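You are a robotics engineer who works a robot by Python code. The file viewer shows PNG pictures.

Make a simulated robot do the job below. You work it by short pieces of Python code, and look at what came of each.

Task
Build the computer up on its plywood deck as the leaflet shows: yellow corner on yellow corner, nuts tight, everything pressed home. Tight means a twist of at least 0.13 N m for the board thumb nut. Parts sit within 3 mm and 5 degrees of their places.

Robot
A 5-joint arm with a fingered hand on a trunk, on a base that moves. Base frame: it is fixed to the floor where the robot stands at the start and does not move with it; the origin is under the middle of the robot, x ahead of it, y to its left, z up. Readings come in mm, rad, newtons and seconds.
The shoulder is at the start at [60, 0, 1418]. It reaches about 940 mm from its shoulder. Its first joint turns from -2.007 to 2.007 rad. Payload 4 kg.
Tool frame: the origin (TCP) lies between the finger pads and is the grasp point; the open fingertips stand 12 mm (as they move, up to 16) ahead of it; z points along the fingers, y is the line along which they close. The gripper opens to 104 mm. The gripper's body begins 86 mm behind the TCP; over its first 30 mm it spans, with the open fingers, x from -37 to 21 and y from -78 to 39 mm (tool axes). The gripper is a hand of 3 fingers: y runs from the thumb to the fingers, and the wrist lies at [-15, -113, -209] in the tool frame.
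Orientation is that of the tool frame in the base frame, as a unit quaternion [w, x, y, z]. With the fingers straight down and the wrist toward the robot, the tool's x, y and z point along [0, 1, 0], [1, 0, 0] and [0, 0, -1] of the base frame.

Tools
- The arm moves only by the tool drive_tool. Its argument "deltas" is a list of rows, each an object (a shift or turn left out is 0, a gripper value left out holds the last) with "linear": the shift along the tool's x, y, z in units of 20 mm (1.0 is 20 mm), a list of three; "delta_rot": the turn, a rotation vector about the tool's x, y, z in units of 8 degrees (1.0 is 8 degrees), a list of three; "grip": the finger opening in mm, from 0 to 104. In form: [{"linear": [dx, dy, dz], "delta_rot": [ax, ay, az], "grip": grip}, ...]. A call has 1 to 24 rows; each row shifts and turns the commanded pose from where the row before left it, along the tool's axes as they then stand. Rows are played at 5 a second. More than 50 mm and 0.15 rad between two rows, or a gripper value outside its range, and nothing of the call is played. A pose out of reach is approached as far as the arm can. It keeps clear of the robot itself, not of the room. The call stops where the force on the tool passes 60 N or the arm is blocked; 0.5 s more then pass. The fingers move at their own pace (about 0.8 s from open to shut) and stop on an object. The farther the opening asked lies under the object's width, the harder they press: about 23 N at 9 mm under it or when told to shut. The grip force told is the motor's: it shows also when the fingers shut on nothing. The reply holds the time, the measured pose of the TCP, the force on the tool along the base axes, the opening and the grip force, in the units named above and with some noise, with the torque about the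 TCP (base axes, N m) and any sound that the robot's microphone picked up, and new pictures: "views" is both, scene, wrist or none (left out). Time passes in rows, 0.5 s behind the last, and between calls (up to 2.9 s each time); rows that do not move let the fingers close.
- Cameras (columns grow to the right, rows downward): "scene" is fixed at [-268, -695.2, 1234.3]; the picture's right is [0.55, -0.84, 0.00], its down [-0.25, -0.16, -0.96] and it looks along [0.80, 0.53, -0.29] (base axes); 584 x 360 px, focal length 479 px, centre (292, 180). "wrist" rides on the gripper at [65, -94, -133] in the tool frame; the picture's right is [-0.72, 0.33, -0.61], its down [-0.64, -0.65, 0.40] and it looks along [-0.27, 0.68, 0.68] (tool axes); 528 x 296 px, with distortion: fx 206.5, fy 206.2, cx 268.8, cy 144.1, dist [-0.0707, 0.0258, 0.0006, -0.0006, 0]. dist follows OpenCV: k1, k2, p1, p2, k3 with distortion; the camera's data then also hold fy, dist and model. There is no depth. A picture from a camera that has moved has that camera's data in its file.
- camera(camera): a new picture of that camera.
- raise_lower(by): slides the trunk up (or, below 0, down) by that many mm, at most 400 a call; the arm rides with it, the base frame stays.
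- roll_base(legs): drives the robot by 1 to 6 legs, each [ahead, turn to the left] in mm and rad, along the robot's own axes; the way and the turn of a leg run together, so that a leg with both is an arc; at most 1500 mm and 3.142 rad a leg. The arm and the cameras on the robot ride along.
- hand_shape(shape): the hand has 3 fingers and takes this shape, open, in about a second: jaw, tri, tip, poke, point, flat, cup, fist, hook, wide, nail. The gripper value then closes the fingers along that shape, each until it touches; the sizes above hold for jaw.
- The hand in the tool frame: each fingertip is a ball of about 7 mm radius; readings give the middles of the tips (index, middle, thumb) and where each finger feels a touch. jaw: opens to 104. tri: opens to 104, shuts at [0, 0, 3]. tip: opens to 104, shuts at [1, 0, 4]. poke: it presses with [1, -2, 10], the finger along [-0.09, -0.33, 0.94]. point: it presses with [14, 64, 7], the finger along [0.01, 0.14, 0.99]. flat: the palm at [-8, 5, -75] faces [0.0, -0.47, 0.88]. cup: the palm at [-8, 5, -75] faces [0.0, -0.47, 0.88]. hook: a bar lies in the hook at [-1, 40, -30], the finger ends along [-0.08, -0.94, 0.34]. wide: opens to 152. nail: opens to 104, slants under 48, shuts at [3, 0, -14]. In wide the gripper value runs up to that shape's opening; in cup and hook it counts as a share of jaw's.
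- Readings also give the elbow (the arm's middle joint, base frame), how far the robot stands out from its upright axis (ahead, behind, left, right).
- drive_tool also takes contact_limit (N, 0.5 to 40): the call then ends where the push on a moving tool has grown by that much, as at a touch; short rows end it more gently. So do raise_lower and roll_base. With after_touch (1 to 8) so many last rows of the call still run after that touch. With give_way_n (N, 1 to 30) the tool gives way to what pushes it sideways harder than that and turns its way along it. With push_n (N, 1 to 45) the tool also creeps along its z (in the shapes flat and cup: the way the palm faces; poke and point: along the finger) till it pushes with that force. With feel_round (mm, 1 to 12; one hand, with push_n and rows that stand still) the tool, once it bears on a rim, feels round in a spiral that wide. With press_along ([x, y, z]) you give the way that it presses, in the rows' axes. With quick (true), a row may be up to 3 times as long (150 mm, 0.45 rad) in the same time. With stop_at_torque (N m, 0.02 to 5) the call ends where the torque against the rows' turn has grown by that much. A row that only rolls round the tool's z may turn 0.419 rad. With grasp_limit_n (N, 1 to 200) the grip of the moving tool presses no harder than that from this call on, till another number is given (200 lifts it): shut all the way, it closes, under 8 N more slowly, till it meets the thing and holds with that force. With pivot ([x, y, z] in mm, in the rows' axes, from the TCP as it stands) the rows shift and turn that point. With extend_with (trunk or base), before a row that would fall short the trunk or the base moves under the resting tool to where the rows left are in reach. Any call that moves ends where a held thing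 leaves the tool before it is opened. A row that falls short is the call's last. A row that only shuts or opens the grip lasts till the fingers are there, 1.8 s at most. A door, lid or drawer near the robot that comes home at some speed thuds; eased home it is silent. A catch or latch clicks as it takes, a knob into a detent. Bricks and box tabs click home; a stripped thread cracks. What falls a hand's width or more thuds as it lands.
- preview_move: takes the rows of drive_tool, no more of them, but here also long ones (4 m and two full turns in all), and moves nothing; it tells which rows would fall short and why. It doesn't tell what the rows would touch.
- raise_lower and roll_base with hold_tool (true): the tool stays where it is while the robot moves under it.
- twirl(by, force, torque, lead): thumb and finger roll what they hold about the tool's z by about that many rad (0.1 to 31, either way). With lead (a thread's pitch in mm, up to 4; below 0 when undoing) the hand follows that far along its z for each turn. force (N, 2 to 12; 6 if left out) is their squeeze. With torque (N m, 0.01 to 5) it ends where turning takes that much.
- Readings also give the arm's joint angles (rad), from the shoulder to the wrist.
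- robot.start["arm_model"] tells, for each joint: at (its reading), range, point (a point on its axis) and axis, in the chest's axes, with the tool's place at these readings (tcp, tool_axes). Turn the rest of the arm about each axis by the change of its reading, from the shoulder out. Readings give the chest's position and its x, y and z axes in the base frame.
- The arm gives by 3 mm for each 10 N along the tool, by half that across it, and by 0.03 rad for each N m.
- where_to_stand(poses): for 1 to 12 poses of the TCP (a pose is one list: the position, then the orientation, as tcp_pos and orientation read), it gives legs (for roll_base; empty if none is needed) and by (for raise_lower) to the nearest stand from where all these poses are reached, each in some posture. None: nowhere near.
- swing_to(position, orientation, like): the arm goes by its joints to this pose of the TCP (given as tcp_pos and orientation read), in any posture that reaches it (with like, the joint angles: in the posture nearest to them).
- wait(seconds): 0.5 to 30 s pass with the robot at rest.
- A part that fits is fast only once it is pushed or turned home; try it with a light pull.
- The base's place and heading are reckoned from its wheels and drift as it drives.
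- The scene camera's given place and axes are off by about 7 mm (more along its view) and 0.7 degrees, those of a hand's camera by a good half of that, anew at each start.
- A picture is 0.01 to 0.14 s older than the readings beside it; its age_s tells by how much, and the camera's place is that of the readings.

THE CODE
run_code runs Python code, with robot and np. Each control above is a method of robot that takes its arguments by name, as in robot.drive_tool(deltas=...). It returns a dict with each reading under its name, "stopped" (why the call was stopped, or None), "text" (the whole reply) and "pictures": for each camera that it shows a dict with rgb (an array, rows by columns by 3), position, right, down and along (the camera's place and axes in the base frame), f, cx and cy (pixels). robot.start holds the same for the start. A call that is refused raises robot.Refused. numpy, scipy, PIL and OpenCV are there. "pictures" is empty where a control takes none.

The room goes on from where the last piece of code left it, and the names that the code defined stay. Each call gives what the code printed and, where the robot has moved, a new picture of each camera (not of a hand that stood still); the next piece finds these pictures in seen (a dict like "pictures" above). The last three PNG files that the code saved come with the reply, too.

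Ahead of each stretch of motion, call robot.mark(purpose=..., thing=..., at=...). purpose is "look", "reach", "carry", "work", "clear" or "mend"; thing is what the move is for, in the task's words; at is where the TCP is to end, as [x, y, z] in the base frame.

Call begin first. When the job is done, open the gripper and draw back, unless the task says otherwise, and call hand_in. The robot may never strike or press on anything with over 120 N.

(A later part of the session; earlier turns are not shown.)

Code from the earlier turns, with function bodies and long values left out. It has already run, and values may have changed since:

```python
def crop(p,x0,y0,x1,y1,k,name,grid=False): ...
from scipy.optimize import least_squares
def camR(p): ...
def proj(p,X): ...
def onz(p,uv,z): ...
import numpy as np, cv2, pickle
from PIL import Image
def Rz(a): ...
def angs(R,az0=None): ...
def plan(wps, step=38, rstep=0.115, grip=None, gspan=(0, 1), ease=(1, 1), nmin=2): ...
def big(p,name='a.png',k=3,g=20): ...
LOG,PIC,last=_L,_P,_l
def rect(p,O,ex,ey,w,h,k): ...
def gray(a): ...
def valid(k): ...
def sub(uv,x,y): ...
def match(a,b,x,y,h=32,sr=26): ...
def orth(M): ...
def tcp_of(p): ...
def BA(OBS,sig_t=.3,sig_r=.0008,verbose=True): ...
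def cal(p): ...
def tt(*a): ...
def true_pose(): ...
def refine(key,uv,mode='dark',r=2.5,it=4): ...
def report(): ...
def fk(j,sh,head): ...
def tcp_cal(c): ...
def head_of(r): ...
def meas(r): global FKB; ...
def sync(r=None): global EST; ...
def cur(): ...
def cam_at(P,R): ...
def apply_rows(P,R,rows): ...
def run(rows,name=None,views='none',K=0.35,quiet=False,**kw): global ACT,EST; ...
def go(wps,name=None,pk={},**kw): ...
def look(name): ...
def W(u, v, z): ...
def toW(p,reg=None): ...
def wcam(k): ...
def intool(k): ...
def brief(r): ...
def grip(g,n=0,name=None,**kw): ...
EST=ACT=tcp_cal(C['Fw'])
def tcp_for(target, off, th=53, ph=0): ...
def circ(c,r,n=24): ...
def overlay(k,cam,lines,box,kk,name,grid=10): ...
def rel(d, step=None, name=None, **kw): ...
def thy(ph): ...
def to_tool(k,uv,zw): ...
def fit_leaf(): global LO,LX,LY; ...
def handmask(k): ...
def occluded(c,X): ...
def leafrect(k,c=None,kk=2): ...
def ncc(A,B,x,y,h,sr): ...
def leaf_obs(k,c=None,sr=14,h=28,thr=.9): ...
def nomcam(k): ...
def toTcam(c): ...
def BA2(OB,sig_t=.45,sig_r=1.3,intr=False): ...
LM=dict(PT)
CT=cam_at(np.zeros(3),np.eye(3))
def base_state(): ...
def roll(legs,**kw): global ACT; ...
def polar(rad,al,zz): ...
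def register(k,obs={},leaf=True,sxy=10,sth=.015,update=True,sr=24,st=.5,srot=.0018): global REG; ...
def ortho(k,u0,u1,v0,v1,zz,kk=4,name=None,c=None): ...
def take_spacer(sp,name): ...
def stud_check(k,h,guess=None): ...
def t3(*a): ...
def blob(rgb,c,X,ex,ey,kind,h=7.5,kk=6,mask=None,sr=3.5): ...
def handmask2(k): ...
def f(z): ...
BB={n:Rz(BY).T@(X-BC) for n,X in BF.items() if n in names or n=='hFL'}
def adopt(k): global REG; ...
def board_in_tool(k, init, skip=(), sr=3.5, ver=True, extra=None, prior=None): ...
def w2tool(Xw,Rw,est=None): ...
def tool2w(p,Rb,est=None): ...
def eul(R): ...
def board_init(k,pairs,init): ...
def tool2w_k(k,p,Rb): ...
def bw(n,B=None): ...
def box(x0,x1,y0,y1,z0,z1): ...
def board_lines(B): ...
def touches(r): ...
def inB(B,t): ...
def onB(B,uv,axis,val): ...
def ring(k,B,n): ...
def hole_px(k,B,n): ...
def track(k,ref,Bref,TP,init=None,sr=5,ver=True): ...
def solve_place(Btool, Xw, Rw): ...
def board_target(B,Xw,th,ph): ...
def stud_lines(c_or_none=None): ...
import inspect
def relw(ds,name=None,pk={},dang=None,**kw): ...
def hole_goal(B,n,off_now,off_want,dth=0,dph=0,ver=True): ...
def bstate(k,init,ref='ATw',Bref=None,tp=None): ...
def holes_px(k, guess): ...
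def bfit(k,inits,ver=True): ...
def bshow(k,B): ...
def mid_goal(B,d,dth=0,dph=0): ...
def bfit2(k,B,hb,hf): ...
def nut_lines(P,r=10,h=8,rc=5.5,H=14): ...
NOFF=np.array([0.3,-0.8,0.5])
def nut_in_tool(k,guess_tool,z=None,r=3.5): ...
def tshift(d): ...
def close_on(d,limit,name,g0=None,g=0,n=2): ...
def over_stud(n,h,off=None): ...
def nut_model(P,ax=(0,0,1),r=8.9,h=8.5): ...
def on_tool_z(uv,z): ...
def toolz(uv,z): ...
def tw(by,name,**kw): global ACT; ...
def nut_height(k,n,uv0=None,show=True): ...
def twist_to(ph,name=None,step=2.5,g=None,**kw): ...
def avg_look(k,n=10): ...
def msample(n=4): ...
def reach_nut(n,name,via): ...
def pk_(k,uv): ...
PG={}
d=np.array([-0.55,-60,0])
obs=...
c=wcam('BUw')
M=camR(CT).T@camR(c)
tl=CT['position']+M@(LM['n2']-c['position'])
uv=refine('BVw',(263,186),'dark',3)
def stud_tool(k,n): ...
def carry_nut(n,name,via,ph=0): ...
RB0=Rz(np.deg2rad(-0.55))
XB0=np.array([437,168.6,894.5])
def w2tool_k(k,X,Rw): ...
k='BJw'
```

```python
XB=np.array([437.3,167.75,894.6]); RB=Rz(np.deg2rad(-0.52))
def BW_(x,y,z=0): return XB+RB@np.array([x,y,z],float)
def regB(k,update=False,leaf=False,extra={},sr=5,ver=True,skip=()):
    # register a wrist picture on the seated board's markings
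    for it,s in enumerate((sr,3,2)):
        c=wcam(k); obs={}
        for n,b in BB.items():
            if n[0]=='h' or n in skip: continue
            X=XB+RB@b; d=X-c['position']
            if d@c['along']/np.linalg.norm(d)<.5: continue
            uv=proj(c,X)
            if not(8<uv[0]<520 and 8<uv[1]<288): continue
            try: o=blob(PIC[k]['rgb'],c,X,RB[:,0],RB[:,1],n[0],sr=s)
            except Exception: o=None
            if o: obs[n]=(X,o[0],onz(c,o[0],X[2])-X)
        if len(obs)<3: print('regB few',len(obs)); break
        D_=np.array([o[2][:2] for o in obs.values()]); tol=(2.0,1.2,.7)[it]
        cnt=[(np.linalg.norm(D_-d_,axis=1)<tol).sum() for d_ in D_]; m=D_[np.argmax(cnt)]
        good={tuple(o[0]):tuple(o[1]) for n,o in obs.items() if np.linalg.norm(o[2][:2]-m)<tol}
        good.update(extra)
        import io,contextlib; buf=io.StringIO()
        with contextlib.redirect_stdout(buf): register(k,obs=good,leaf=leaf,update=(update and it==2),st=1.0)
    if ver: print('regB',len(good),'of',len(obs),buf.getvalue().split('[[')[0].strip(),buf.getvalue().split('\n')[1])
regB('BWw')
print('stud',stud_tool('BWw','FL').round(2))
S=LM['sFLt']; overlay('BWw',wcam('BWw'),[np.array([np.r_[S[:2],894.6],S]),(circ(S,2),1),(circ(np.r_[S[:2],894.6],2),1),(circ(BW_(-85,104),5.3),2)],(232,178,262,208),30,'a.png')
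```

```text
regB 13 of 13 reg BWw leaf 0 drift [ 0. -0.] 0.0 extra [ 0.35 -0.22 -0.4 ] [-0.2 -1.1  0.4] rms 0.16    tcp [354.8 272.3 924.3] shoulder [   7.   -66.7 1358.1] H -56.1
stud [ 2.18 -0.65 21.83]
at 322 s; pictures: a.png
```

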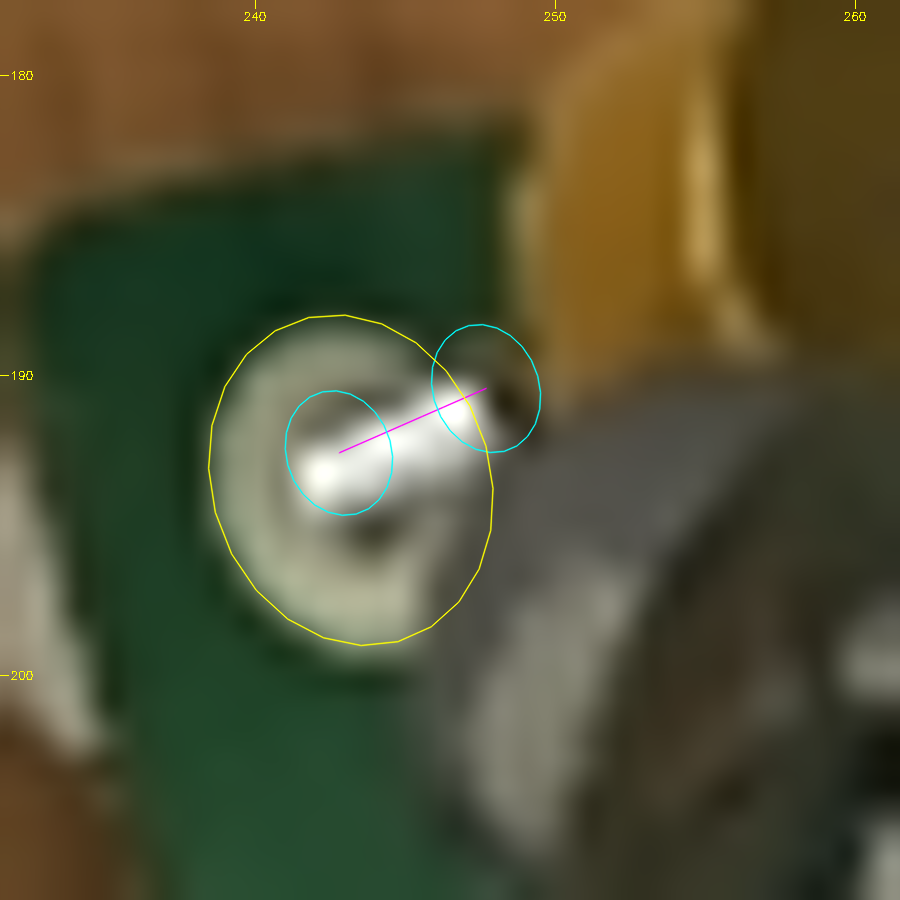

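```python
def put_nut(n,d,dz,name):
    go([tshift((d[0],d[1],3)),tshift((d[0],d[1],dz))],name,pk=dict(step=1.8),contact_limit=2.5)
    k=name+'w'; regB(k); st=stud_tool(k,n); print('stud',st.round(1),last['stopped'])
    overlay(k,CT,nut_model(np.r_[st[:2],0.6]),(232,158,292,218),12,'a.png'); return st
st=put_nut('FL',(0.6,-1.4),14.5,'BX')
```

```text
t 324.8 az,th,ph [42.7 53.1  0.2] F [-0.4  1.4 -1.3] M [-0.009 -0.004 -0.01 ] gap 16.3 gf 7.7 STOP
   | touch: [[1.2, 8.9, 2.9], -, [0.1, -8.6, 3.0]]
   | stops so far: 1
   | stopped in row 10: the force on the tool changed by as much as was asked; the commanded pose now lies on the row's line, as far along as the tool got
   rows 10 est [352.7 272.9 913.4] meas-cmd [-0.2  0.1  3.6] [ 0.05  0.03 -0.13] tips [[0.1, 13.2, 3.5], [-7.7, -3.5, -58.0], [1.0, -14.0, 3.4]]
regB 13 of 13 reg BXw leaf 0 drift [ 0. -0.] 0.0 extra [-0.  0.  0.] [-0.2 -0.5  0.1] rms 0.12    tcp [353.5 272.6 913.4] shoulder [   7.1  -66.3 1358.1] H -56.09
stud [ 1.   0.1 10.3] stopped in row 10: the force on the tool changed by as much as was asked; the commanded pose now lies on the row's line, as far along as the tool got
at 325 s; pictures: scene, wrist, a.png
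```

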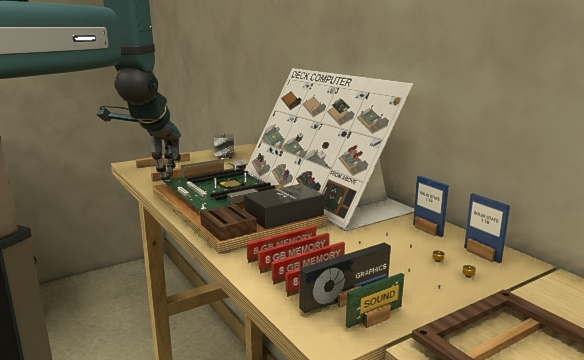

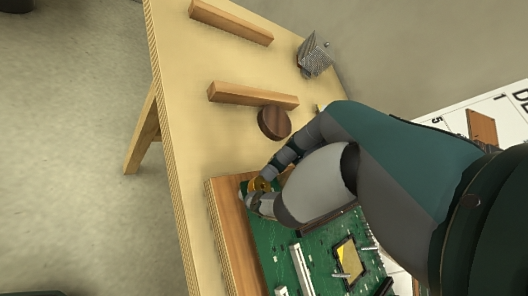

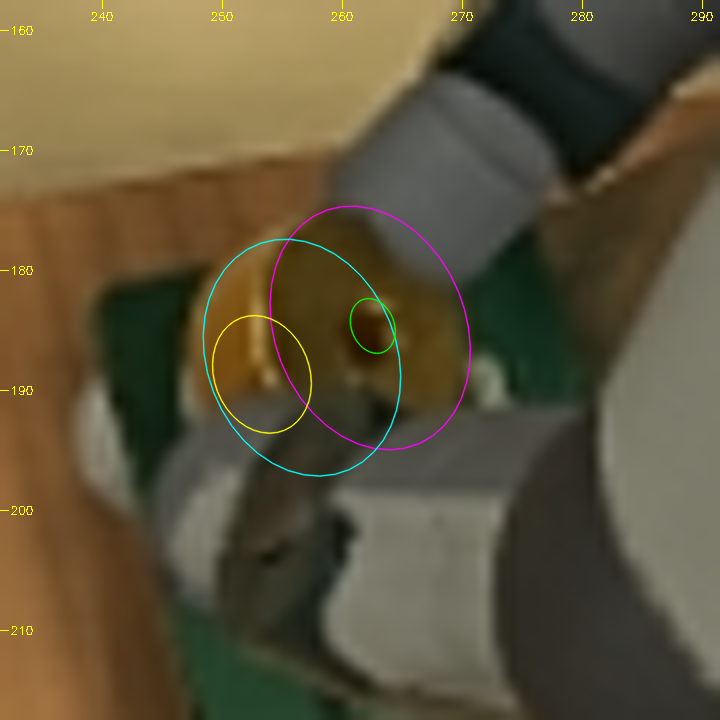

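```python
robot.mark(purpose='work',thing='thumb nut',at=list(over_stud('FL',-8)))
go([tshift((0.3,0.2,1.2))],pk=dict(nmin=1))
r=tw(26,'BY',lead=0.7,torque=0.09,force=12)
print(r['text'][-200:])
def nut_height(k,n,uv0=None,show=True):
    regB(k); c=wcam(k); S=LM['s'+n+'t']
    uv0=proj(c,np.r_[S[:2],909.3]) if uv0 is None else uv0
    uv=refine(k,uv0,'dark',2.5)
    s=least_squares(lambda z:proj(c,np.r_[S[:2],z[0]])-uv,[910]); z=s.x[0]
    M=camR(CT).T@camR(c); tl=CT['position']+M@(np.r_[S[:2],z]-c['position'])
    print('nut top z',round(z,2),'res px',s.fun.round(2),'in tool',tl.round(1))
    if show:
        x,y=uv.astype(int); overlay(k,c,nut_lines(np.r_[S[:2],z],8.9,8.5,4.5),(x-28,y-22,x+22,y+22),14,'a.png')
    return z,tl
z,tl=nut_height('BYw','FL')
```

```text
t 325.3 az,th,ph [42.7 53.1  0.2] F [0.2 0.8 0.2] M [ 0.013 -0.005  0.03 ] gap 16.3 gf 7.8 
   | touch: [[0.9, 9.2, 3.9], -, [0.1, -8.8, 2.9]]
   | stops so far: 1
   rows 1 est [352.7 273.1 912.5] meas-cmd [ 0.1 -0.4  0.8] [ 0.01 -0.05 -0.04] tips [[0.1, 13.2, 3.5], [-7.7, -3.5, -58.0], [1.0, -14.0, 3.4]]
t 380.7 az,th,ph [42.6 53.1  0.1] F [ 1.1  1.1 -0.8] M [ 0.013 -0.005  0.01 ] gap 3.2 gf 8.9 STOP
   | mean force: [0.76, 0.0, 4.35]
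   | touch: [[1.1, 8.4, 4.3], -, [-1.9, -8.7, 2.9]]
   | stops so far: 1
   | fingers rolled: 19.478
   | strokes: 25
   | stopped: the wrist has no room to roll
fingers rolled 19.478
tcp [353.1 273.7 908.1] [[1.4, 8.6, 4.1], [-7.9, -2.7, -59.2], [-0.8, -10.5, 2.2]]
: [-26.8, -3.9, 1357.9]
chest axes: [[0.1823, -0.9832, 0.0], [0.9832, 0.1823, -0.0002], [0.0002, 0.0001, 1.0]]
stops so far: 1
fingers rolled: 19.478
strokes: 25
stopped: the wrist has no room to roll
regB 14 of 14 reg BYw leaf 0 drift [-0. -0.] 0.0 extra [-0.4   0.25  0.46] [-0.2 -0.3 -0. ] rms 0.2    tcp [355.1 271.8 908.1] shoulder [   7.   -66.6 1358. ] H -56.09
nut top z 909.08 res px [-0.64 -1.44] in tool [ 2.6 -0.5 -1.6]
at 381 s; pictures: scene, wrist, a.png
```

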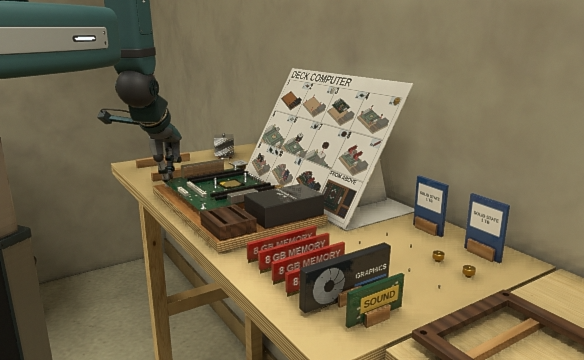

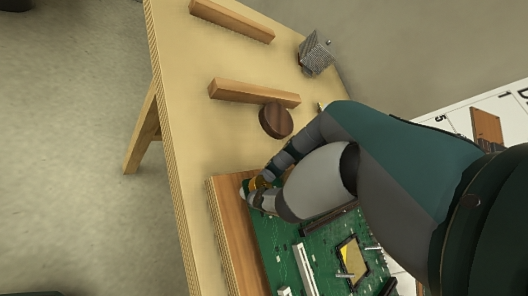

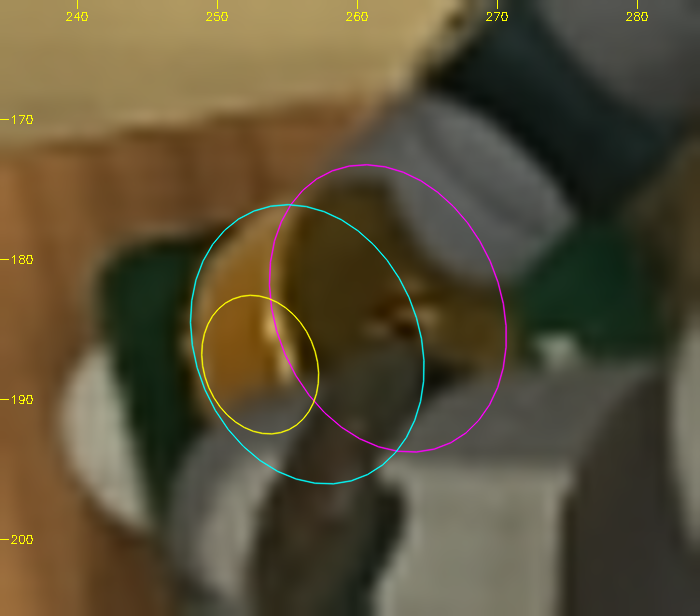

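```python
PIV=np.array([0.0,-0.6,3.0])
def nut_pivot(n,k):
    # base-frame point on the stud's axis at grip height, from picture k
    c=wcam(k); M=camR(CT).T@camR(c); tl=CT['position']+M@(np.r_[LM['s'+n+'t'][:2],906.0]-c['position']); p,R,a=cur(); return p+R@tl
PV=nut_pivot('FL','BYw')
grip(30,0)
twist_to(-44,'BZ',step=7)
k='BZw'; regB(k); c=wcam(k); M=camR(CT).T@camR(c); tl=CT['position']+M@(np.r_[LM['sFLt'][:2],906.0]-c['position']); print(tl)
overlay(k,c,nut_lines(np.r_[LM['sFLt'][:2],909.1],8.9,8.5,4.5),(225,150,305,230),10,'a.png')
```

```text
t 382.0 az,th,ph [42.6 53.1  0.1] F [ 0.5  0.1 -0.2] M [0.054 0.001 0.   ] gap 29.6 gf 0.0 
   | mean force: [0.04, -0.01, 1.31]
   | stops so far: 1
   rows 1 est [353.2 273.9 908.2] meas-cmd [0.4 0.4 0.1] [-0.01  0.01 -0.01] tips [[0.7, 22.1, 3.9], [-8.8, -3.6, -46.7], [0.0, -22.1, 3.9]]
t 384.1 az,th,ph [ 46.5  43.8 -44.1] F [-0.4  0.  -0.2] M [ 0.021 -0.024 -0.01 ] gap 29.8 gf 0.1 
   | stops so far: 1
   rows 9 est [349.6 275.9 909.5] meas-cmd [-0.  -0.9  0.8] [-0.07  0.08 -0.05] tips [[0.7, 22.1, 3.9], [-8.8, -3.6, -46.7], [0.0, -22.1, 3.9]]
regB 4 of 4 reg BZw leaf 0 drift [ 0.  -0.1] 0.01 extra [-0.25  0.    0.13] [-0.2  0.3 -0.3] rms 0.1    tcp [350.6 274.9 909.5] shoulder [   7.1  -66.5 1358.1] H -56.1
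[-0.752 -1.009  4.092]
at 384 s; pictures: scene, wrist, a.png
```

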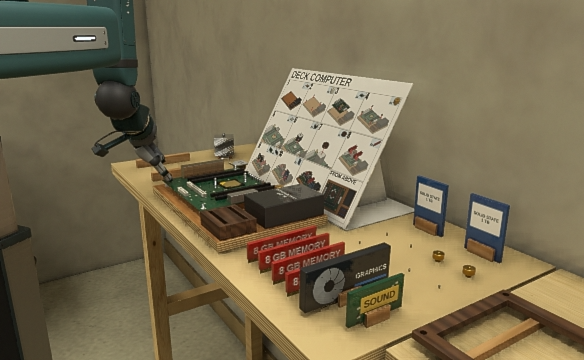

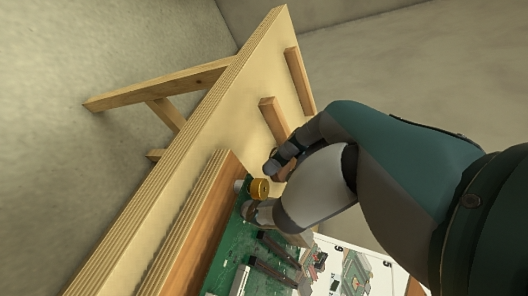

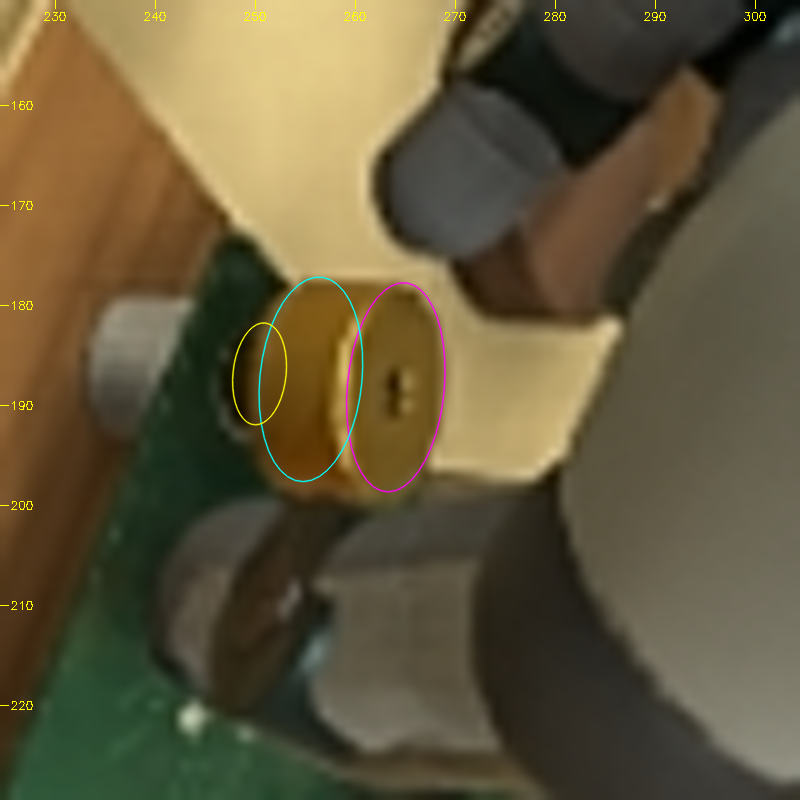

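```python
p,R,a=cur(); PV=PV+R@((tl-PIV)*0.6)
go([(tcp_for(PV,PIV,thy(-44),-44),thy(-44),-44)],pk=dict(nmin=1,grip=24))
twist_to(44,'CA',g=0,grasp_limit_n=200,stop_at_torque=0.17,step=3.8)
print(last['stopped']); print(msample(5))
crop(PIC['CAw'],232,158,292,218,14,'a.png',10)
```

```text
t 384.7 az,th,ph [ 46.4  43.7 -44.1] F [-0.3 -0.8  0.8] M [ 0.012 -0.028 -0.01 ] gap 26.5 gf 0.1 
   | stops so far: 1
   rows 1 est [350.3 275.7 908.6] meas-cmd [ 0.2 -0.5 -0.8] [-0.1   0.07 -0.06] tips [[0.3, 18.8, 2.7], [-8.8, -3.6, -46.7], [0.1, -18.6, 1.9]]
t 389.5 az,th,ph [42.2 52.2 10.5] F [-0.4  2.4 -0.6] M [0.005 0.013 0.   ] gap 5.4 gf 22.6 STOP
   | stops so far: 1
   | stopped in row 19: the held thing left the tool; the commanded pose is now the measured one
   rows 28 est [353.6 276.6 911.3] meas-cmd [1.2 3.  2.4] [-22.43  -8.44  26.64] tips [[0.6, 7.4, 3.2], [-9.0, -3.5, -52.1], [5.8, 1.8, 0.1]]
stopped in row 19: the held thing left the tool; the commanded pose is now the measured one
[0.0, 0.02, 0.0] [0.5, 2.76, -0.15] [1.2, 9.7, 3.2] [6.1, 0.4, 1.7] 0.1
[-0.01, 0.01, 0.0] [0.22, 3.42, 0.63] [1.5, 7.9, 2.8] [6.1, 0.4, 1.7] 23.0
[0.05, 0.03, 0.01] [0.42, 2.17, 0.22] [1.5, 7.9, 2.8] [6.9, 2.0, 0.9] 23.2
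[0.04, 0.0, 0.0] [0.73, 2.44, 0.71] [1.5, 7.9, 2.8] [6.9, 2.0, 0.9] 23.3
[-0.03, 0.01, -0.03] [0.82, 2.21, 0.39] [1.5, 7.9, 2.8] [6.9, 2.0, 0.9] 23.3
[ 0.01   0.013 -0.003]
at 392 s; pictures: scene, wrist, a.png
```

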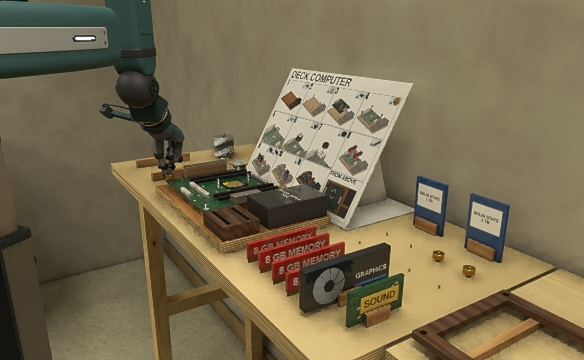

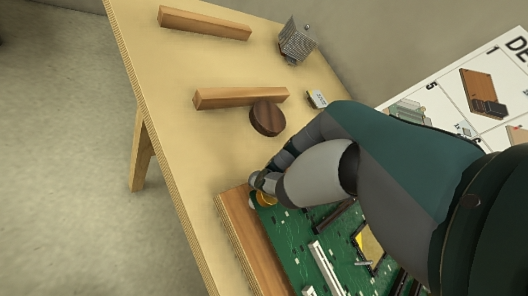

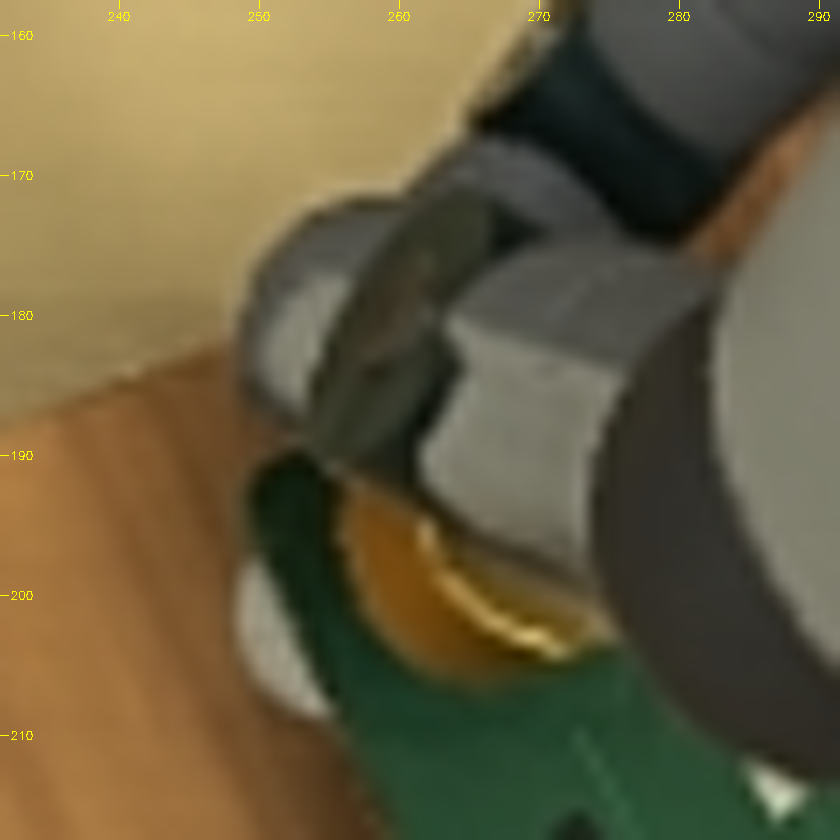

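```python
sync(); ACT=EST
regB('CAw'); 
def axis_tool(k,n,z=906.0):
    c=wcam(k); M=camR(CT).T@camR(c); return CT['position']+M@(np.r_[LM['s'+n+'t'][:2],z]-c['position'])
print(axis_tool('CAw','FL'))
robot.mark(purpose='mend',thing='thumb nut',at=list(PV+[0,0,3]))
grip(38,1,'CB'); regB('CBw'); tl=axis_tool('CBw','FL'); print(tl); p,R,a=cur(); print('expected',R.T@(PV-p))
overlay('CBw',wcam('CBw'),nut_lines(np.r_[LM['sFLt'][:2],909.1],8.9,8.5,4.5),(225,150,305,230),10,'a.png')
```

```text
regB few 0
Traceback (most recent call last):
  File "code148", line 2, in <module>
    regB('CAw');
    ~~~~^^^^^^^
  File "code143", line 23, in regB
    if ver: print('regB',len(good),'of',len(obs),buf.getvalue().split('[[')[0].strip(),buf.getvalue().split('\n')[1])
                             ^^^^
UnboundLocalError: cannot access local variable 'good' where it is not associated with a value
at 392 s; pictures: none, as the robot has not moved
```

```python
sync(); ACT=EST; print(toW(EST[0]),np.rad2deg(cur()[2]))
def axis_tool(k,n,z=906.0):
    c=wcam(k); M=camR(CT).T@camR(c); return CT['position']+M@(np.r_[LM['s'+n+'t'][:2],z]-c['position'])
robot.mark(purpose='mend',thing='thumb nut',at=list(PV+[0,0,3]))
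grip(38,1,'CB'); regB('CBw'); tl=axis_tool('CBw','FL'); print(tl); p,R,a=cur(); print('expected',R.T@(PV-p))
overlay('CBw',wcam('CBw'),nut_lines(np.r_[LM['sFLt'][:2],909.1],8.9,8.5,4.5),(225,150,305,230),10,'a.png')
```

```text
[352.982 276.301 911.427] [18.824 52.29  10.448]
t 393.4 az,th,ph [42.2 52.3 10.4] F [ 0.  -0.5 -0.7] M [-0.032 -0.003  0.   ] gap 37.6 gf 0.1 
   | mean force: [0.33, 1.53, -0.09]
   | stops so far: 1
   rows 2 est [353.  276.3 911.1] meas-cmd [ 0.1  0.  -1.1] [-0.03  0.04  0.  ] tips [[-0.4, 26.3, 3.5], [-8.8, -4.2, -48.1], [0.0, -26.9, 3.0]]
regB few 0
Traceback (most recent call last):
  File "code149", line 5, in <module>
    grip(38,1,'CB'); regB('CBw'); tl=axis_tool('CBw','FL'); print(tl); p,R,a=cur(); print('expected',R.T@(PV-p))
                     ~~~~^^^^^^^
  File "code143", line 23, in regB
    if ver: print('regB',len(good),'of',len(obs),buf.getvalue().split('[[')[0].strip(),buf.getvalue().split('\n')[1])
                             ^^^^
UnboundLocalError: cannot access local variable 'good' where it is not associated with a value
at 393 s; pictures: scene, wrist
```

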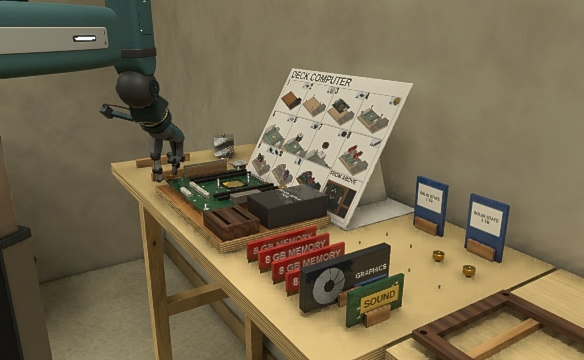

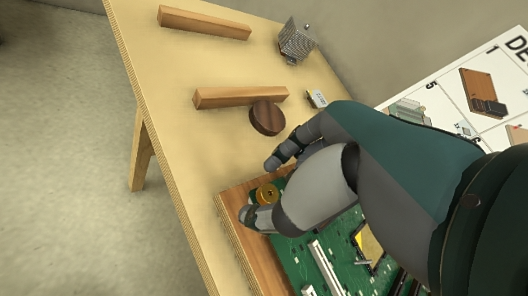

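```python
k='CBw'; c=wcam(k)
overlay(k,c,nut_lines(np.r_[LM['sFLt'][:2],909.1],8.9,8.5,4.5)+board_lines((XB,RB))+[(np.array([XB+RB@v]),1) for v in BB.values()],(205,70,405,296),5,'a.png')
print(last['text'])
```

```text
time_s: 393.4
tcp_pos: [437.8, 114.6, 910.3]
orientation: [-0.041, 0.638, 0.768, 0.037]
force: [-0.2, -0.5, -0.7]
mean force: [0.33, 1.53, -0.09]
moment: [-0.03, 0.01, 0.0]
finger_gap: 37.6
grip_force: 0.1
shape: tip
fingertips: [[-0.4, 26.3, 3.5], [-8.8, -4.2, -48.1], [0.0, -26.9, 3.0]]
joint angles: [-1.716, 1.124, 0.0, 1.995, 0.0, -0.634, 0.183]
elbow: [289.9, 41.7, 1469.2]
joints allow a turn about the tool's z of: [0.0, 0.0]
trunk travel left (down, up): [-871.0, 119.0]
robot x, y, heading: [-25.8, -2.5, -1.379]
stands out: [286.0, 286.0, 528.0, 326.0]
chest position: [-27.7, -2.8, 1358.0]
chest axes: [[0.1821, -0.9833, 0.0], [0.9833, 0.1821, -0.0002], [0.0002, 0.0, 1.0]]
stops so far: 1
at 393 s; pictures: a.png
```

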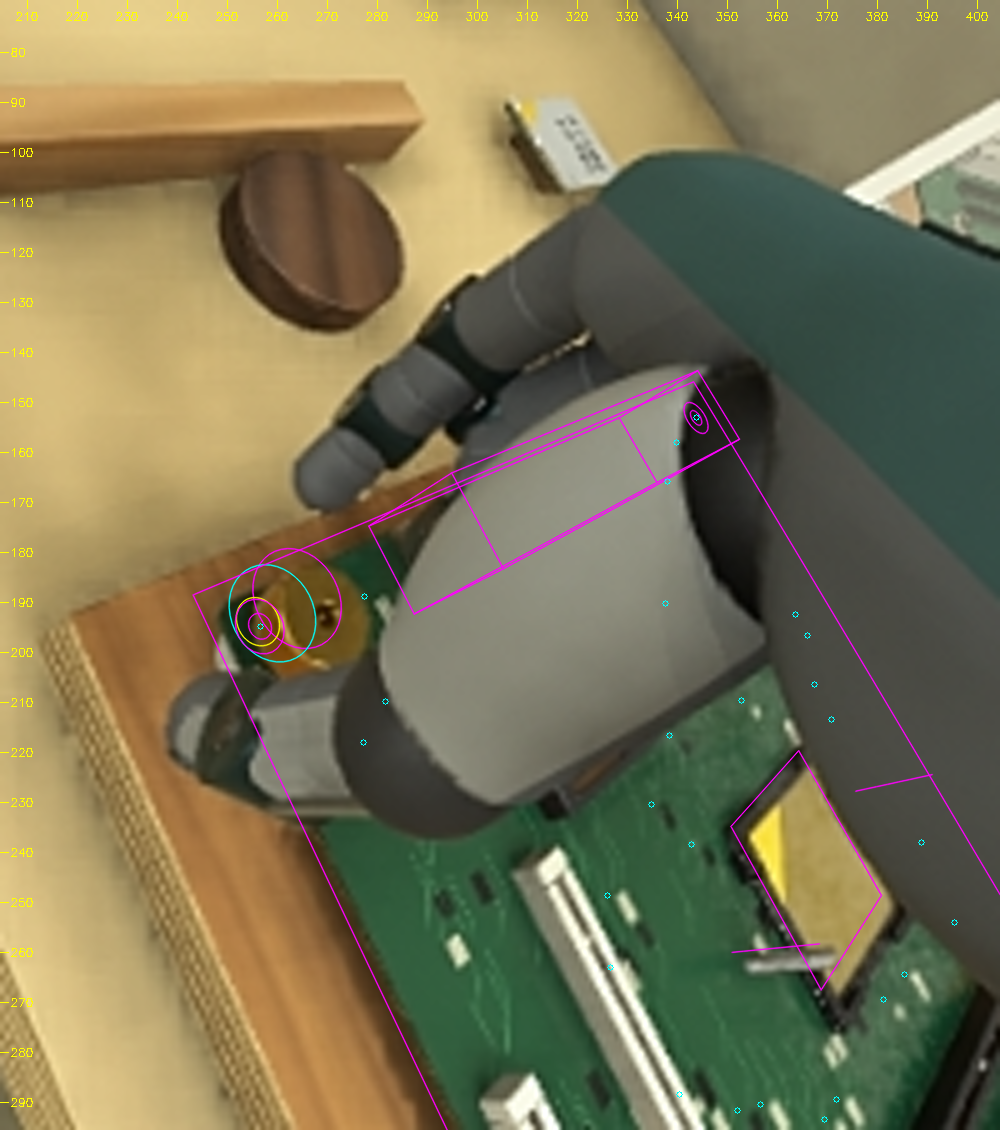

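```python
a=PIC['BFs']['rgb'].astype(float); b=PIC['CBs']['rgb'].astype(float); b2=PIC['BYs']['rgb'].astype(float)
def shift_(a,b,box):
    x0,y0,x1,y1=box; A=a[y0:y1,x0:x1].mean(2).astype(np.float32); B_=b[y0:y1,x0:x1].mean(2).astype(np.float32)
    w=np.eye(2,3,dtype=np.float32); cc,w=cv2.findTransformECC(A,B_,w,cv2.MOTION_TRANSLATION,(3,100,1e-6),None,1); return w[:,2].round(2),round(cc,3)
for nm,box in [('bay',(200,200,255,250)),('psu',(255,185,328,228)),('socket',(208,176,250,192)),('slots',(175,180,210,200)),('cards',(300,250,400,320)),('leaflet',(290,75,400,140))]: print(nm,shift_(a,b2,box),shift_(a,b,box))
t=[cv2.resize(PIC[k]['rgb'][140:260,130:340],None,fx=6,fy=6,interpolation=cv2.INTER_CUBIC) for k in('BYs','CBs')]
Image.fromarray(np.vstack(t)).save('a.png')
```

```text
bay (array([0.02, 0.03], dtype=float32), 0.996) (array([2.83, 0.62], dtype=float32), 0.942)
psu (array([-0.  , -0.01], dtype=float32), 0.983) (array([2.15, 0.54], dtype=float32), 0.859)
socket (array([-0.01,  0.03], dtype=float32), 0.987) (array([2.95, 0.52], dtype=float32), 0.935)
slots (array([0.01, 0.05], dtype=float32), 0.992) (array([2.86, 0.46], dtype=float32), 0.926)
cards (array([ 0.01, -0.01], dtype=float32), 1.0) (array([ 0.01, -0.01], dtype=float32), 1.0)
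leaflet (array([ 0.01, -0.  ], dtype=float32), 0.999) (array([ 0.01, -0.  ], dtype=float32), 0.999)
at 393 s; pictures: a.png
```

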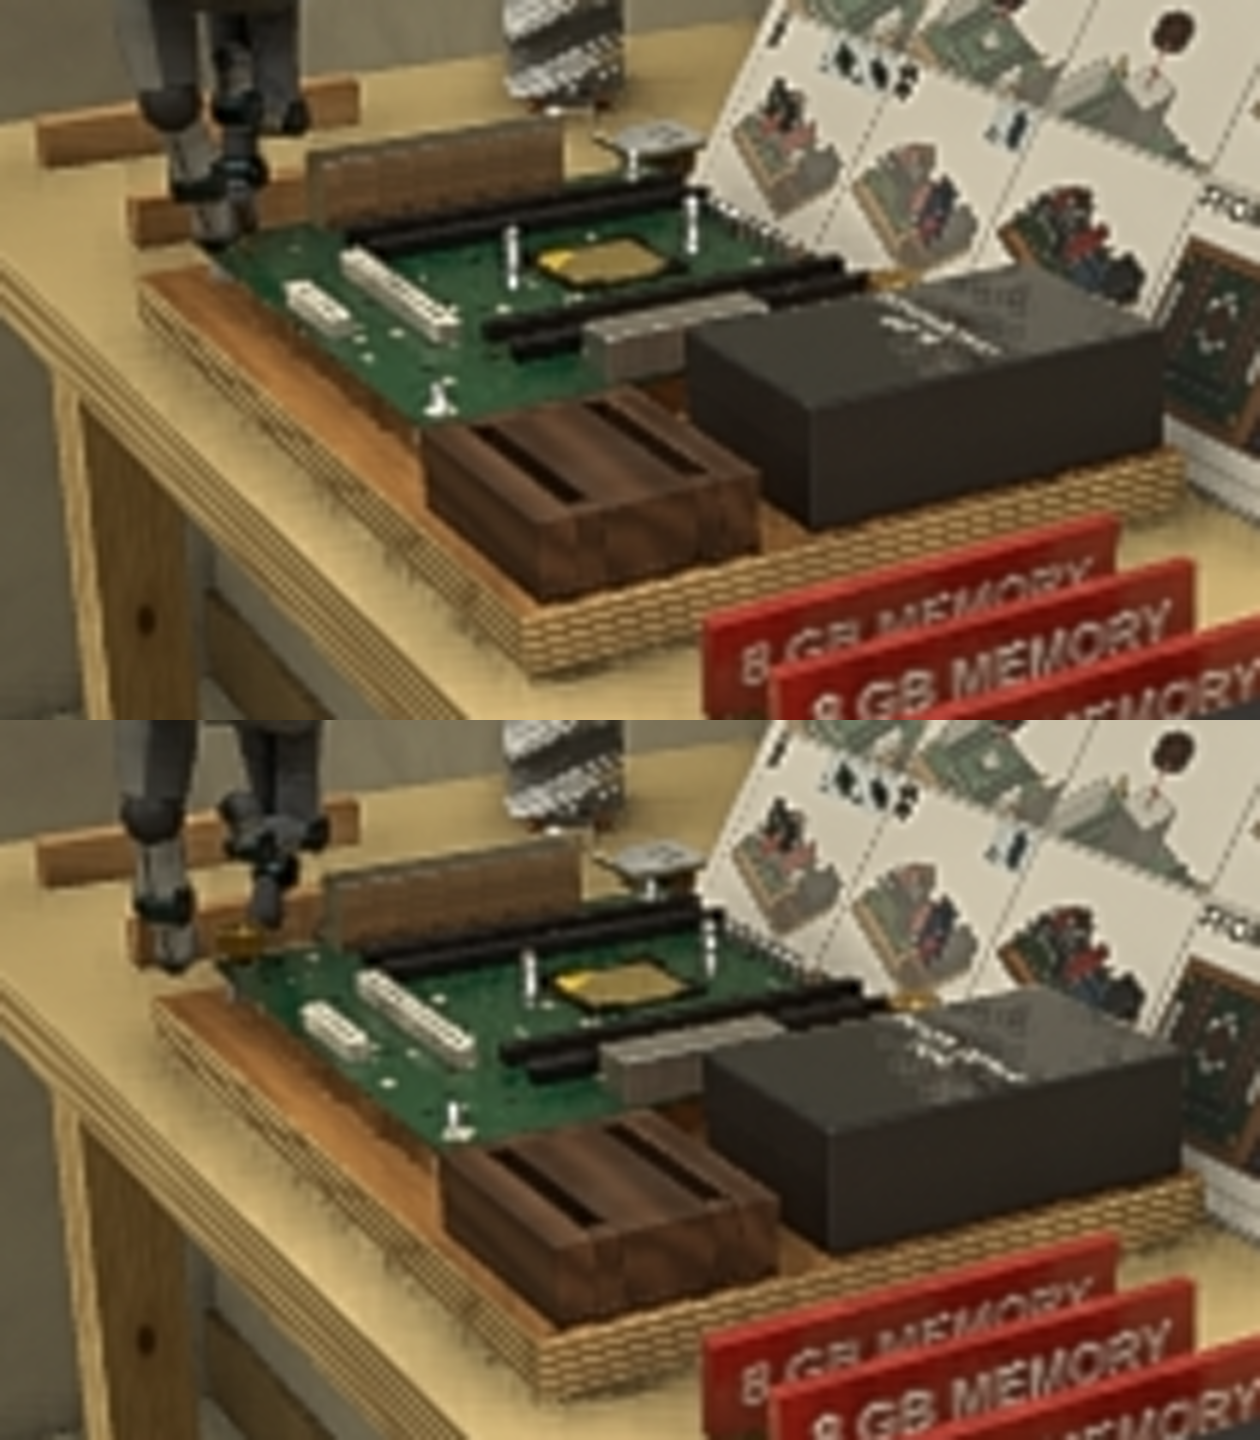

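```python
for k,n in [('BMw','BR'),('BNw','BR'),('BOw','BR'),('BPw','BR'),('BQw','BR'),('BR_w','BR'),('BSw','BR'),('BTw','BR'),('BYw','FL'),('BZw','FL')]:
    try:
        regB(k,ver=False); P_,R_=PIC[k]['est']; print(k,np.rad2deg(angs(R_)[2]).round(1),axis_tool(k,n).round(1))
    except Exception as e: print(k,e)
# new deck place from picture CB: camera from the arm's readings and the table's landmarks
k='CBw'
register(k,obs={},leaf=True,update=False) if False else None
print({n:LM[n].round(1) for n in ['tFL','hsp','fh','deckFL']})
big(PIC[k],'a.png')
```

```text
BMw -0.1 [ 0.8 -0.6  4. ]
BNw 11.9 [ 0.4 -0.7  3.4]
BOw 31.9 [ 0.8 -0.8  3.9]
BPw 42.9 [ 2.4 -0.9  4.5]
BQw 0.1 [ 0.8 -2.1  4.9]
BR_w 0.2 [ 1.9 -0.7  3.7]
BSw 30.0 [ 0.2 -1.6  3.4]
BTw 43.0 [ 1.1 -1.1  3.8]
BYw 0.1 [ 2.6 -0.5  1.5]
BZw -44.0 [-0.8 -1.   4.1]
{'tFL': array([307.4, 624. , 857.8]), 'hsp': array([605.1, 512.6, 927.8]), 'fh': array([ 422.2, -424.7,  879.7]), 'deckFL': array([323.3, 293.9, 879.8])}
at 393 s; pictures: a.png
```

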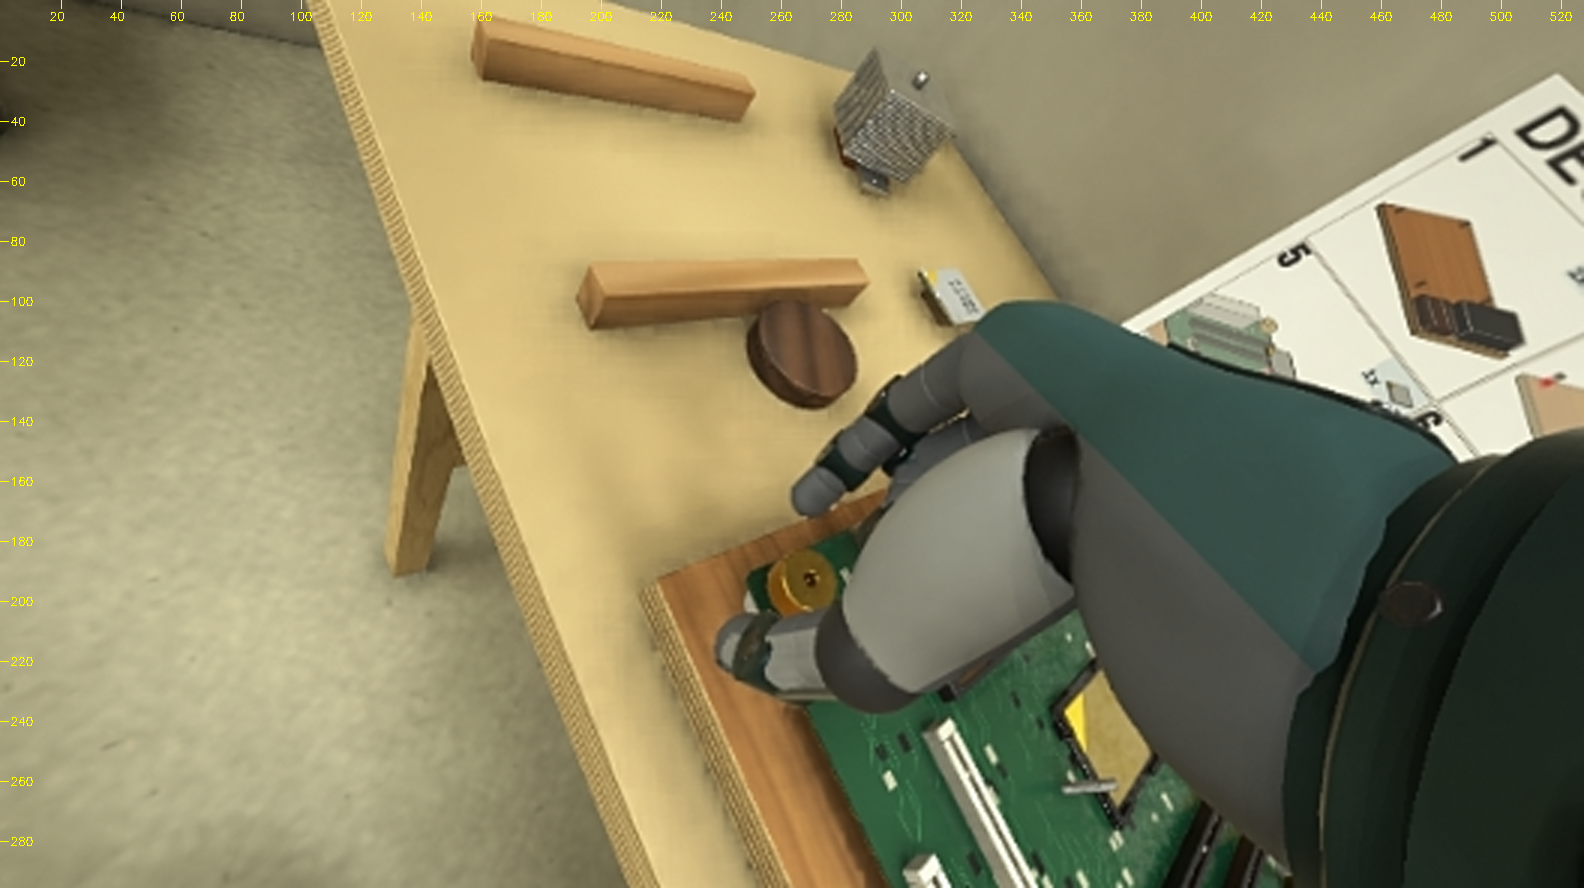

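```python
k='CBw'
XB_old,RB_old=XB.copy(),RB.copy()
STUD_B={n:RB.T@(LM['s'+n+'t']-XB) for n in ['FL','BL','FR','BR']}; print(STUD_B)
register(k,obs={'tFL':tuple(proj(wcam(k),LM['tFL']))} if False else {},leaf=True,update=False)
B=board_in_tool(k,w2tool_k(k,XB+[3,-6.5,0],RB),sr=5); B=board_in_tool(k,B); X,Rw=tool2w_k(k,*B); print(X,eul(Rw))
cs=wcam('CBs')
pts=[((361,-22,905),(2.83,.62)),((459,168,897),(2.95,.52)),((370,168,900),(2.86,.46))]
def f(x):
    return np.concatenate([proj(cs,XB_old+[x[0],x[1],0]+Rz(x[2]/1000)@(np.array(p_)-XB_old))-proj(cs,np.array(p_,float))-d for p_,d in pts]+[[x[2]*0.002]])
s=least_squares(f,[0,0,0]); print(s.x,s.fun.round(2))
```

```text
{'FL': array([-85.253, 104.892,   8.6  ]), 'BL': array([ 84.747, 104.803,   8.6  ]), 'FR': array([ -85.362, -103.108,    8.6  ]), 'BR': array([  84.638, -103.197,    8.6  ])}
reg CBw leaf 9 drift [-1.   0.2] 0.12 extra [-0.14  0.13  0.2 ] [ 0.4  1.4 -0.5] rms 0.06 []
   tcp [354.6 275.3 911.1] shoulder [   5.7  -65.9 1358.1] H -56.11
board CBw n 5 good 5 med 0.11 shift [0.59 1.18 0.09] turn deg [0.49 0.06 0.29] sd [ 1.6   0.86  1.1  11.79  6.42  3.7 ]
board CBw n 5 good 5 med 0.11 shift [ 0.  0. -0.] turn deg [ 0.  0. -0.] sd [ 1.61  0.86  1.1  11.78  6.42  3.68]
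[440.95  162.397 894.581] [-0.24  0.46 -0.76]
[ 4.012 -6.269 -6.61 ] [ 0.01  0.08 -0.01 -0.07 -0.   -0.05 -0.01]
at 393 s; pictures: none, as the robot has not moved
```

```python
def move_deck(X,yaw):
    global XB,RB
    XB=np.array(X,float); RB=Rz(np.deg2rad(yaw))
    for n in STUD_B: LM['s'+n+'t']=XB+RB@STUD_B[n]
move_deck((441.1,161.9,894.6),-0.85)
regB('CBw'); tl=axis_tool('CBw','FL'); print(tl)
PIV=np.array([0.3,-0.7,3.6])
p,R,a=cur(); PV=p+R@tl
ph0=-10
go([(tcp_for(PV,PIV,thy(ph0),ph0),thy(ph0),ph0)],'CC',pk=dict(rstep=.09,step=5,grip=28))
def nut_check(k,n):
    regB(k); tl=axis_tool(k,n); c=wcam(k); S=LM['s'+n+'t']; uv=refine(k,proj(c,np.r_[S[:2],909.0]),'dark',2.5); e=onz(c,uv,909.0)-np.r_[S[:2],909.0]
    print('axis in tool',tl.round(1),'hole off',e.round(1))
    overlay(k,c,nut_lines(np.r_[S[:2],909.0],8.9,8.5,4.5),(230,155,300,225),10,'a.png'); return tl
tl=nut_check('CCw','FL')
```

```text
regB 9 of 9 reg CBw leaf 0 drift [ 0.4 -0.7] 0.06 extra [-0.04  0.02  0.04] [-0.3  0.4 -0.5] rms 0.15    tcp [354.2 275.  911.1] shoulder [   5.7  -65.9 1358.1] H -56.11
[-8.244 -1.214  4.064]
t 395.1 az,th,ph [42.8 52.7 -9.8] F [ 0.8 -0.4  0. ] M [ 0.026 -0.011  0.   ] gap 26.3 gf 0.1 
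   | stops so far: 1
   rows 6 est [356.8 269.8 909.9] meas-cmd [ 0.3 -0.1  0.6] [-0.01  0.16 -0.09] tips [[0.2, 20.6, 3.7], [-9.7, -4.6, -47.1], [0.1, -21.6, 3.4]]
regB 12 of 12 reg CCw leaf 0 drift [-0.  0.] -0.0 extra [-0.09  0.04  0.08] [-0.1 -0.1 -0.1] rms 0.18    tcp [358.2 269.3 909.9] shoulder [   5.6  -65.7 1358.1] H -56.1
axis in tool [ 0.2 -1.5  3.8] hole off [ 0.3 -0.9  0. ]
at 395 s; pictures: scene, wrist, a.png
```

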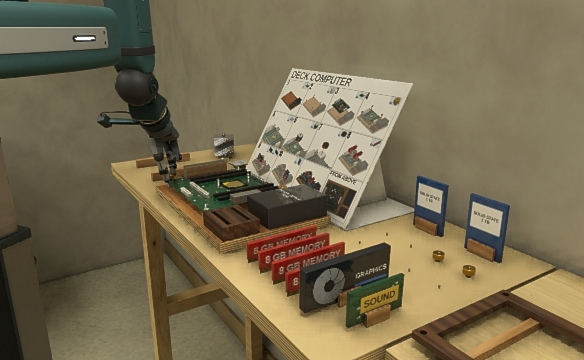

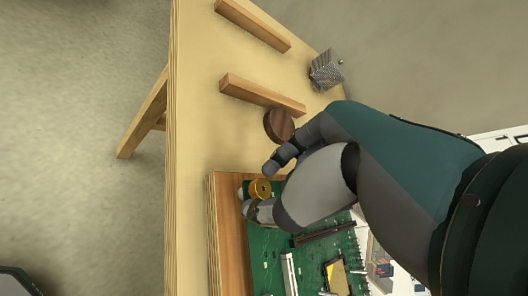

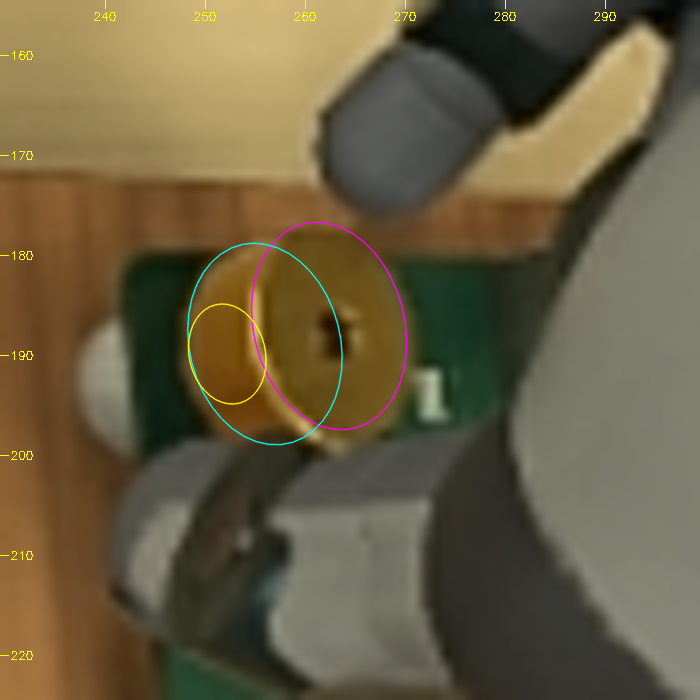

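```python
STUD_B['FL']=STUD_B['FL']+[0.3,-0.85,0]; move_deck(XB,-0.85)
tl=axis_tool('CCw','FL'); PIV=np.array([0.8,-0.7,3.6]); p,R,a=cur(); PV=p+R@tl; print(tl)
robot.mark(purpose='work',thing='thumb nut',at=list(PV+[0,0,3]))
go([(tcp_for(PV,PIV,thy(-10),-10),thy(-10),-10)],pk=dict(nmin=1,grip=24))
twist_to(18,'CD',g=0,grasp_limit_n=16,stop_at_torque=0.17,step=2.5)
tl=nut_check('CDw','FL')
```

```text
[-0.552 -2.004  3.877]
t 395.7 az,th,ph [42.6 52.8 -9.8] F [0. 0. 0.] M [0.001 0.022 0.01 ] gap 26.2 gf 0.0 
   | stops so far: 1
   rows 1 est [357.  268.  909.9] meas-cmd [-0.2  0.3  0.2] [-0.02  0.12 -0.02] tips [[0.0, 18.3, 2.4], [-8.9, -3.6, -47.6], [-1.2, -16.9, 2.3]]
t 399.7 az,th,ph [40.5 51.5 17.8] F [ 1.7 -0.  -0.4] M [ 0.047 -0.034  0.13 ] gap 14.1 gf 15.2 
   | touch: [[2.5, 7.7, 3.3], -, [-1.0, -9.6, 2.6]]
   | stops so far: 1
   rows 15 est [357.7 266.8 909.4] meas-cmd [ 0.5  0.5 -0.3] [-0.06 -0.12  0.24] tips [[2.8, 12.3, 4.0], [-8.8, -1.0, -58.8], [-1.5, -13.9, 1.9]]
regB 8 of 8 reg CDw leaf 0 drift [-0.  0.] -0.0 extra [ 0.   -0.   -0.01] [-0.  -0.1  0. ] rms 0.1    tcp [358.9 266.2 909.4] shoulder [   5.9  -65.7 1358.1] H -56.09
axis in tool [ 0.8 -0.6  3.6] hole off [-0.6 -0.4  0. ]
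at 400 s; pictures: scene, wrist, a.png
```

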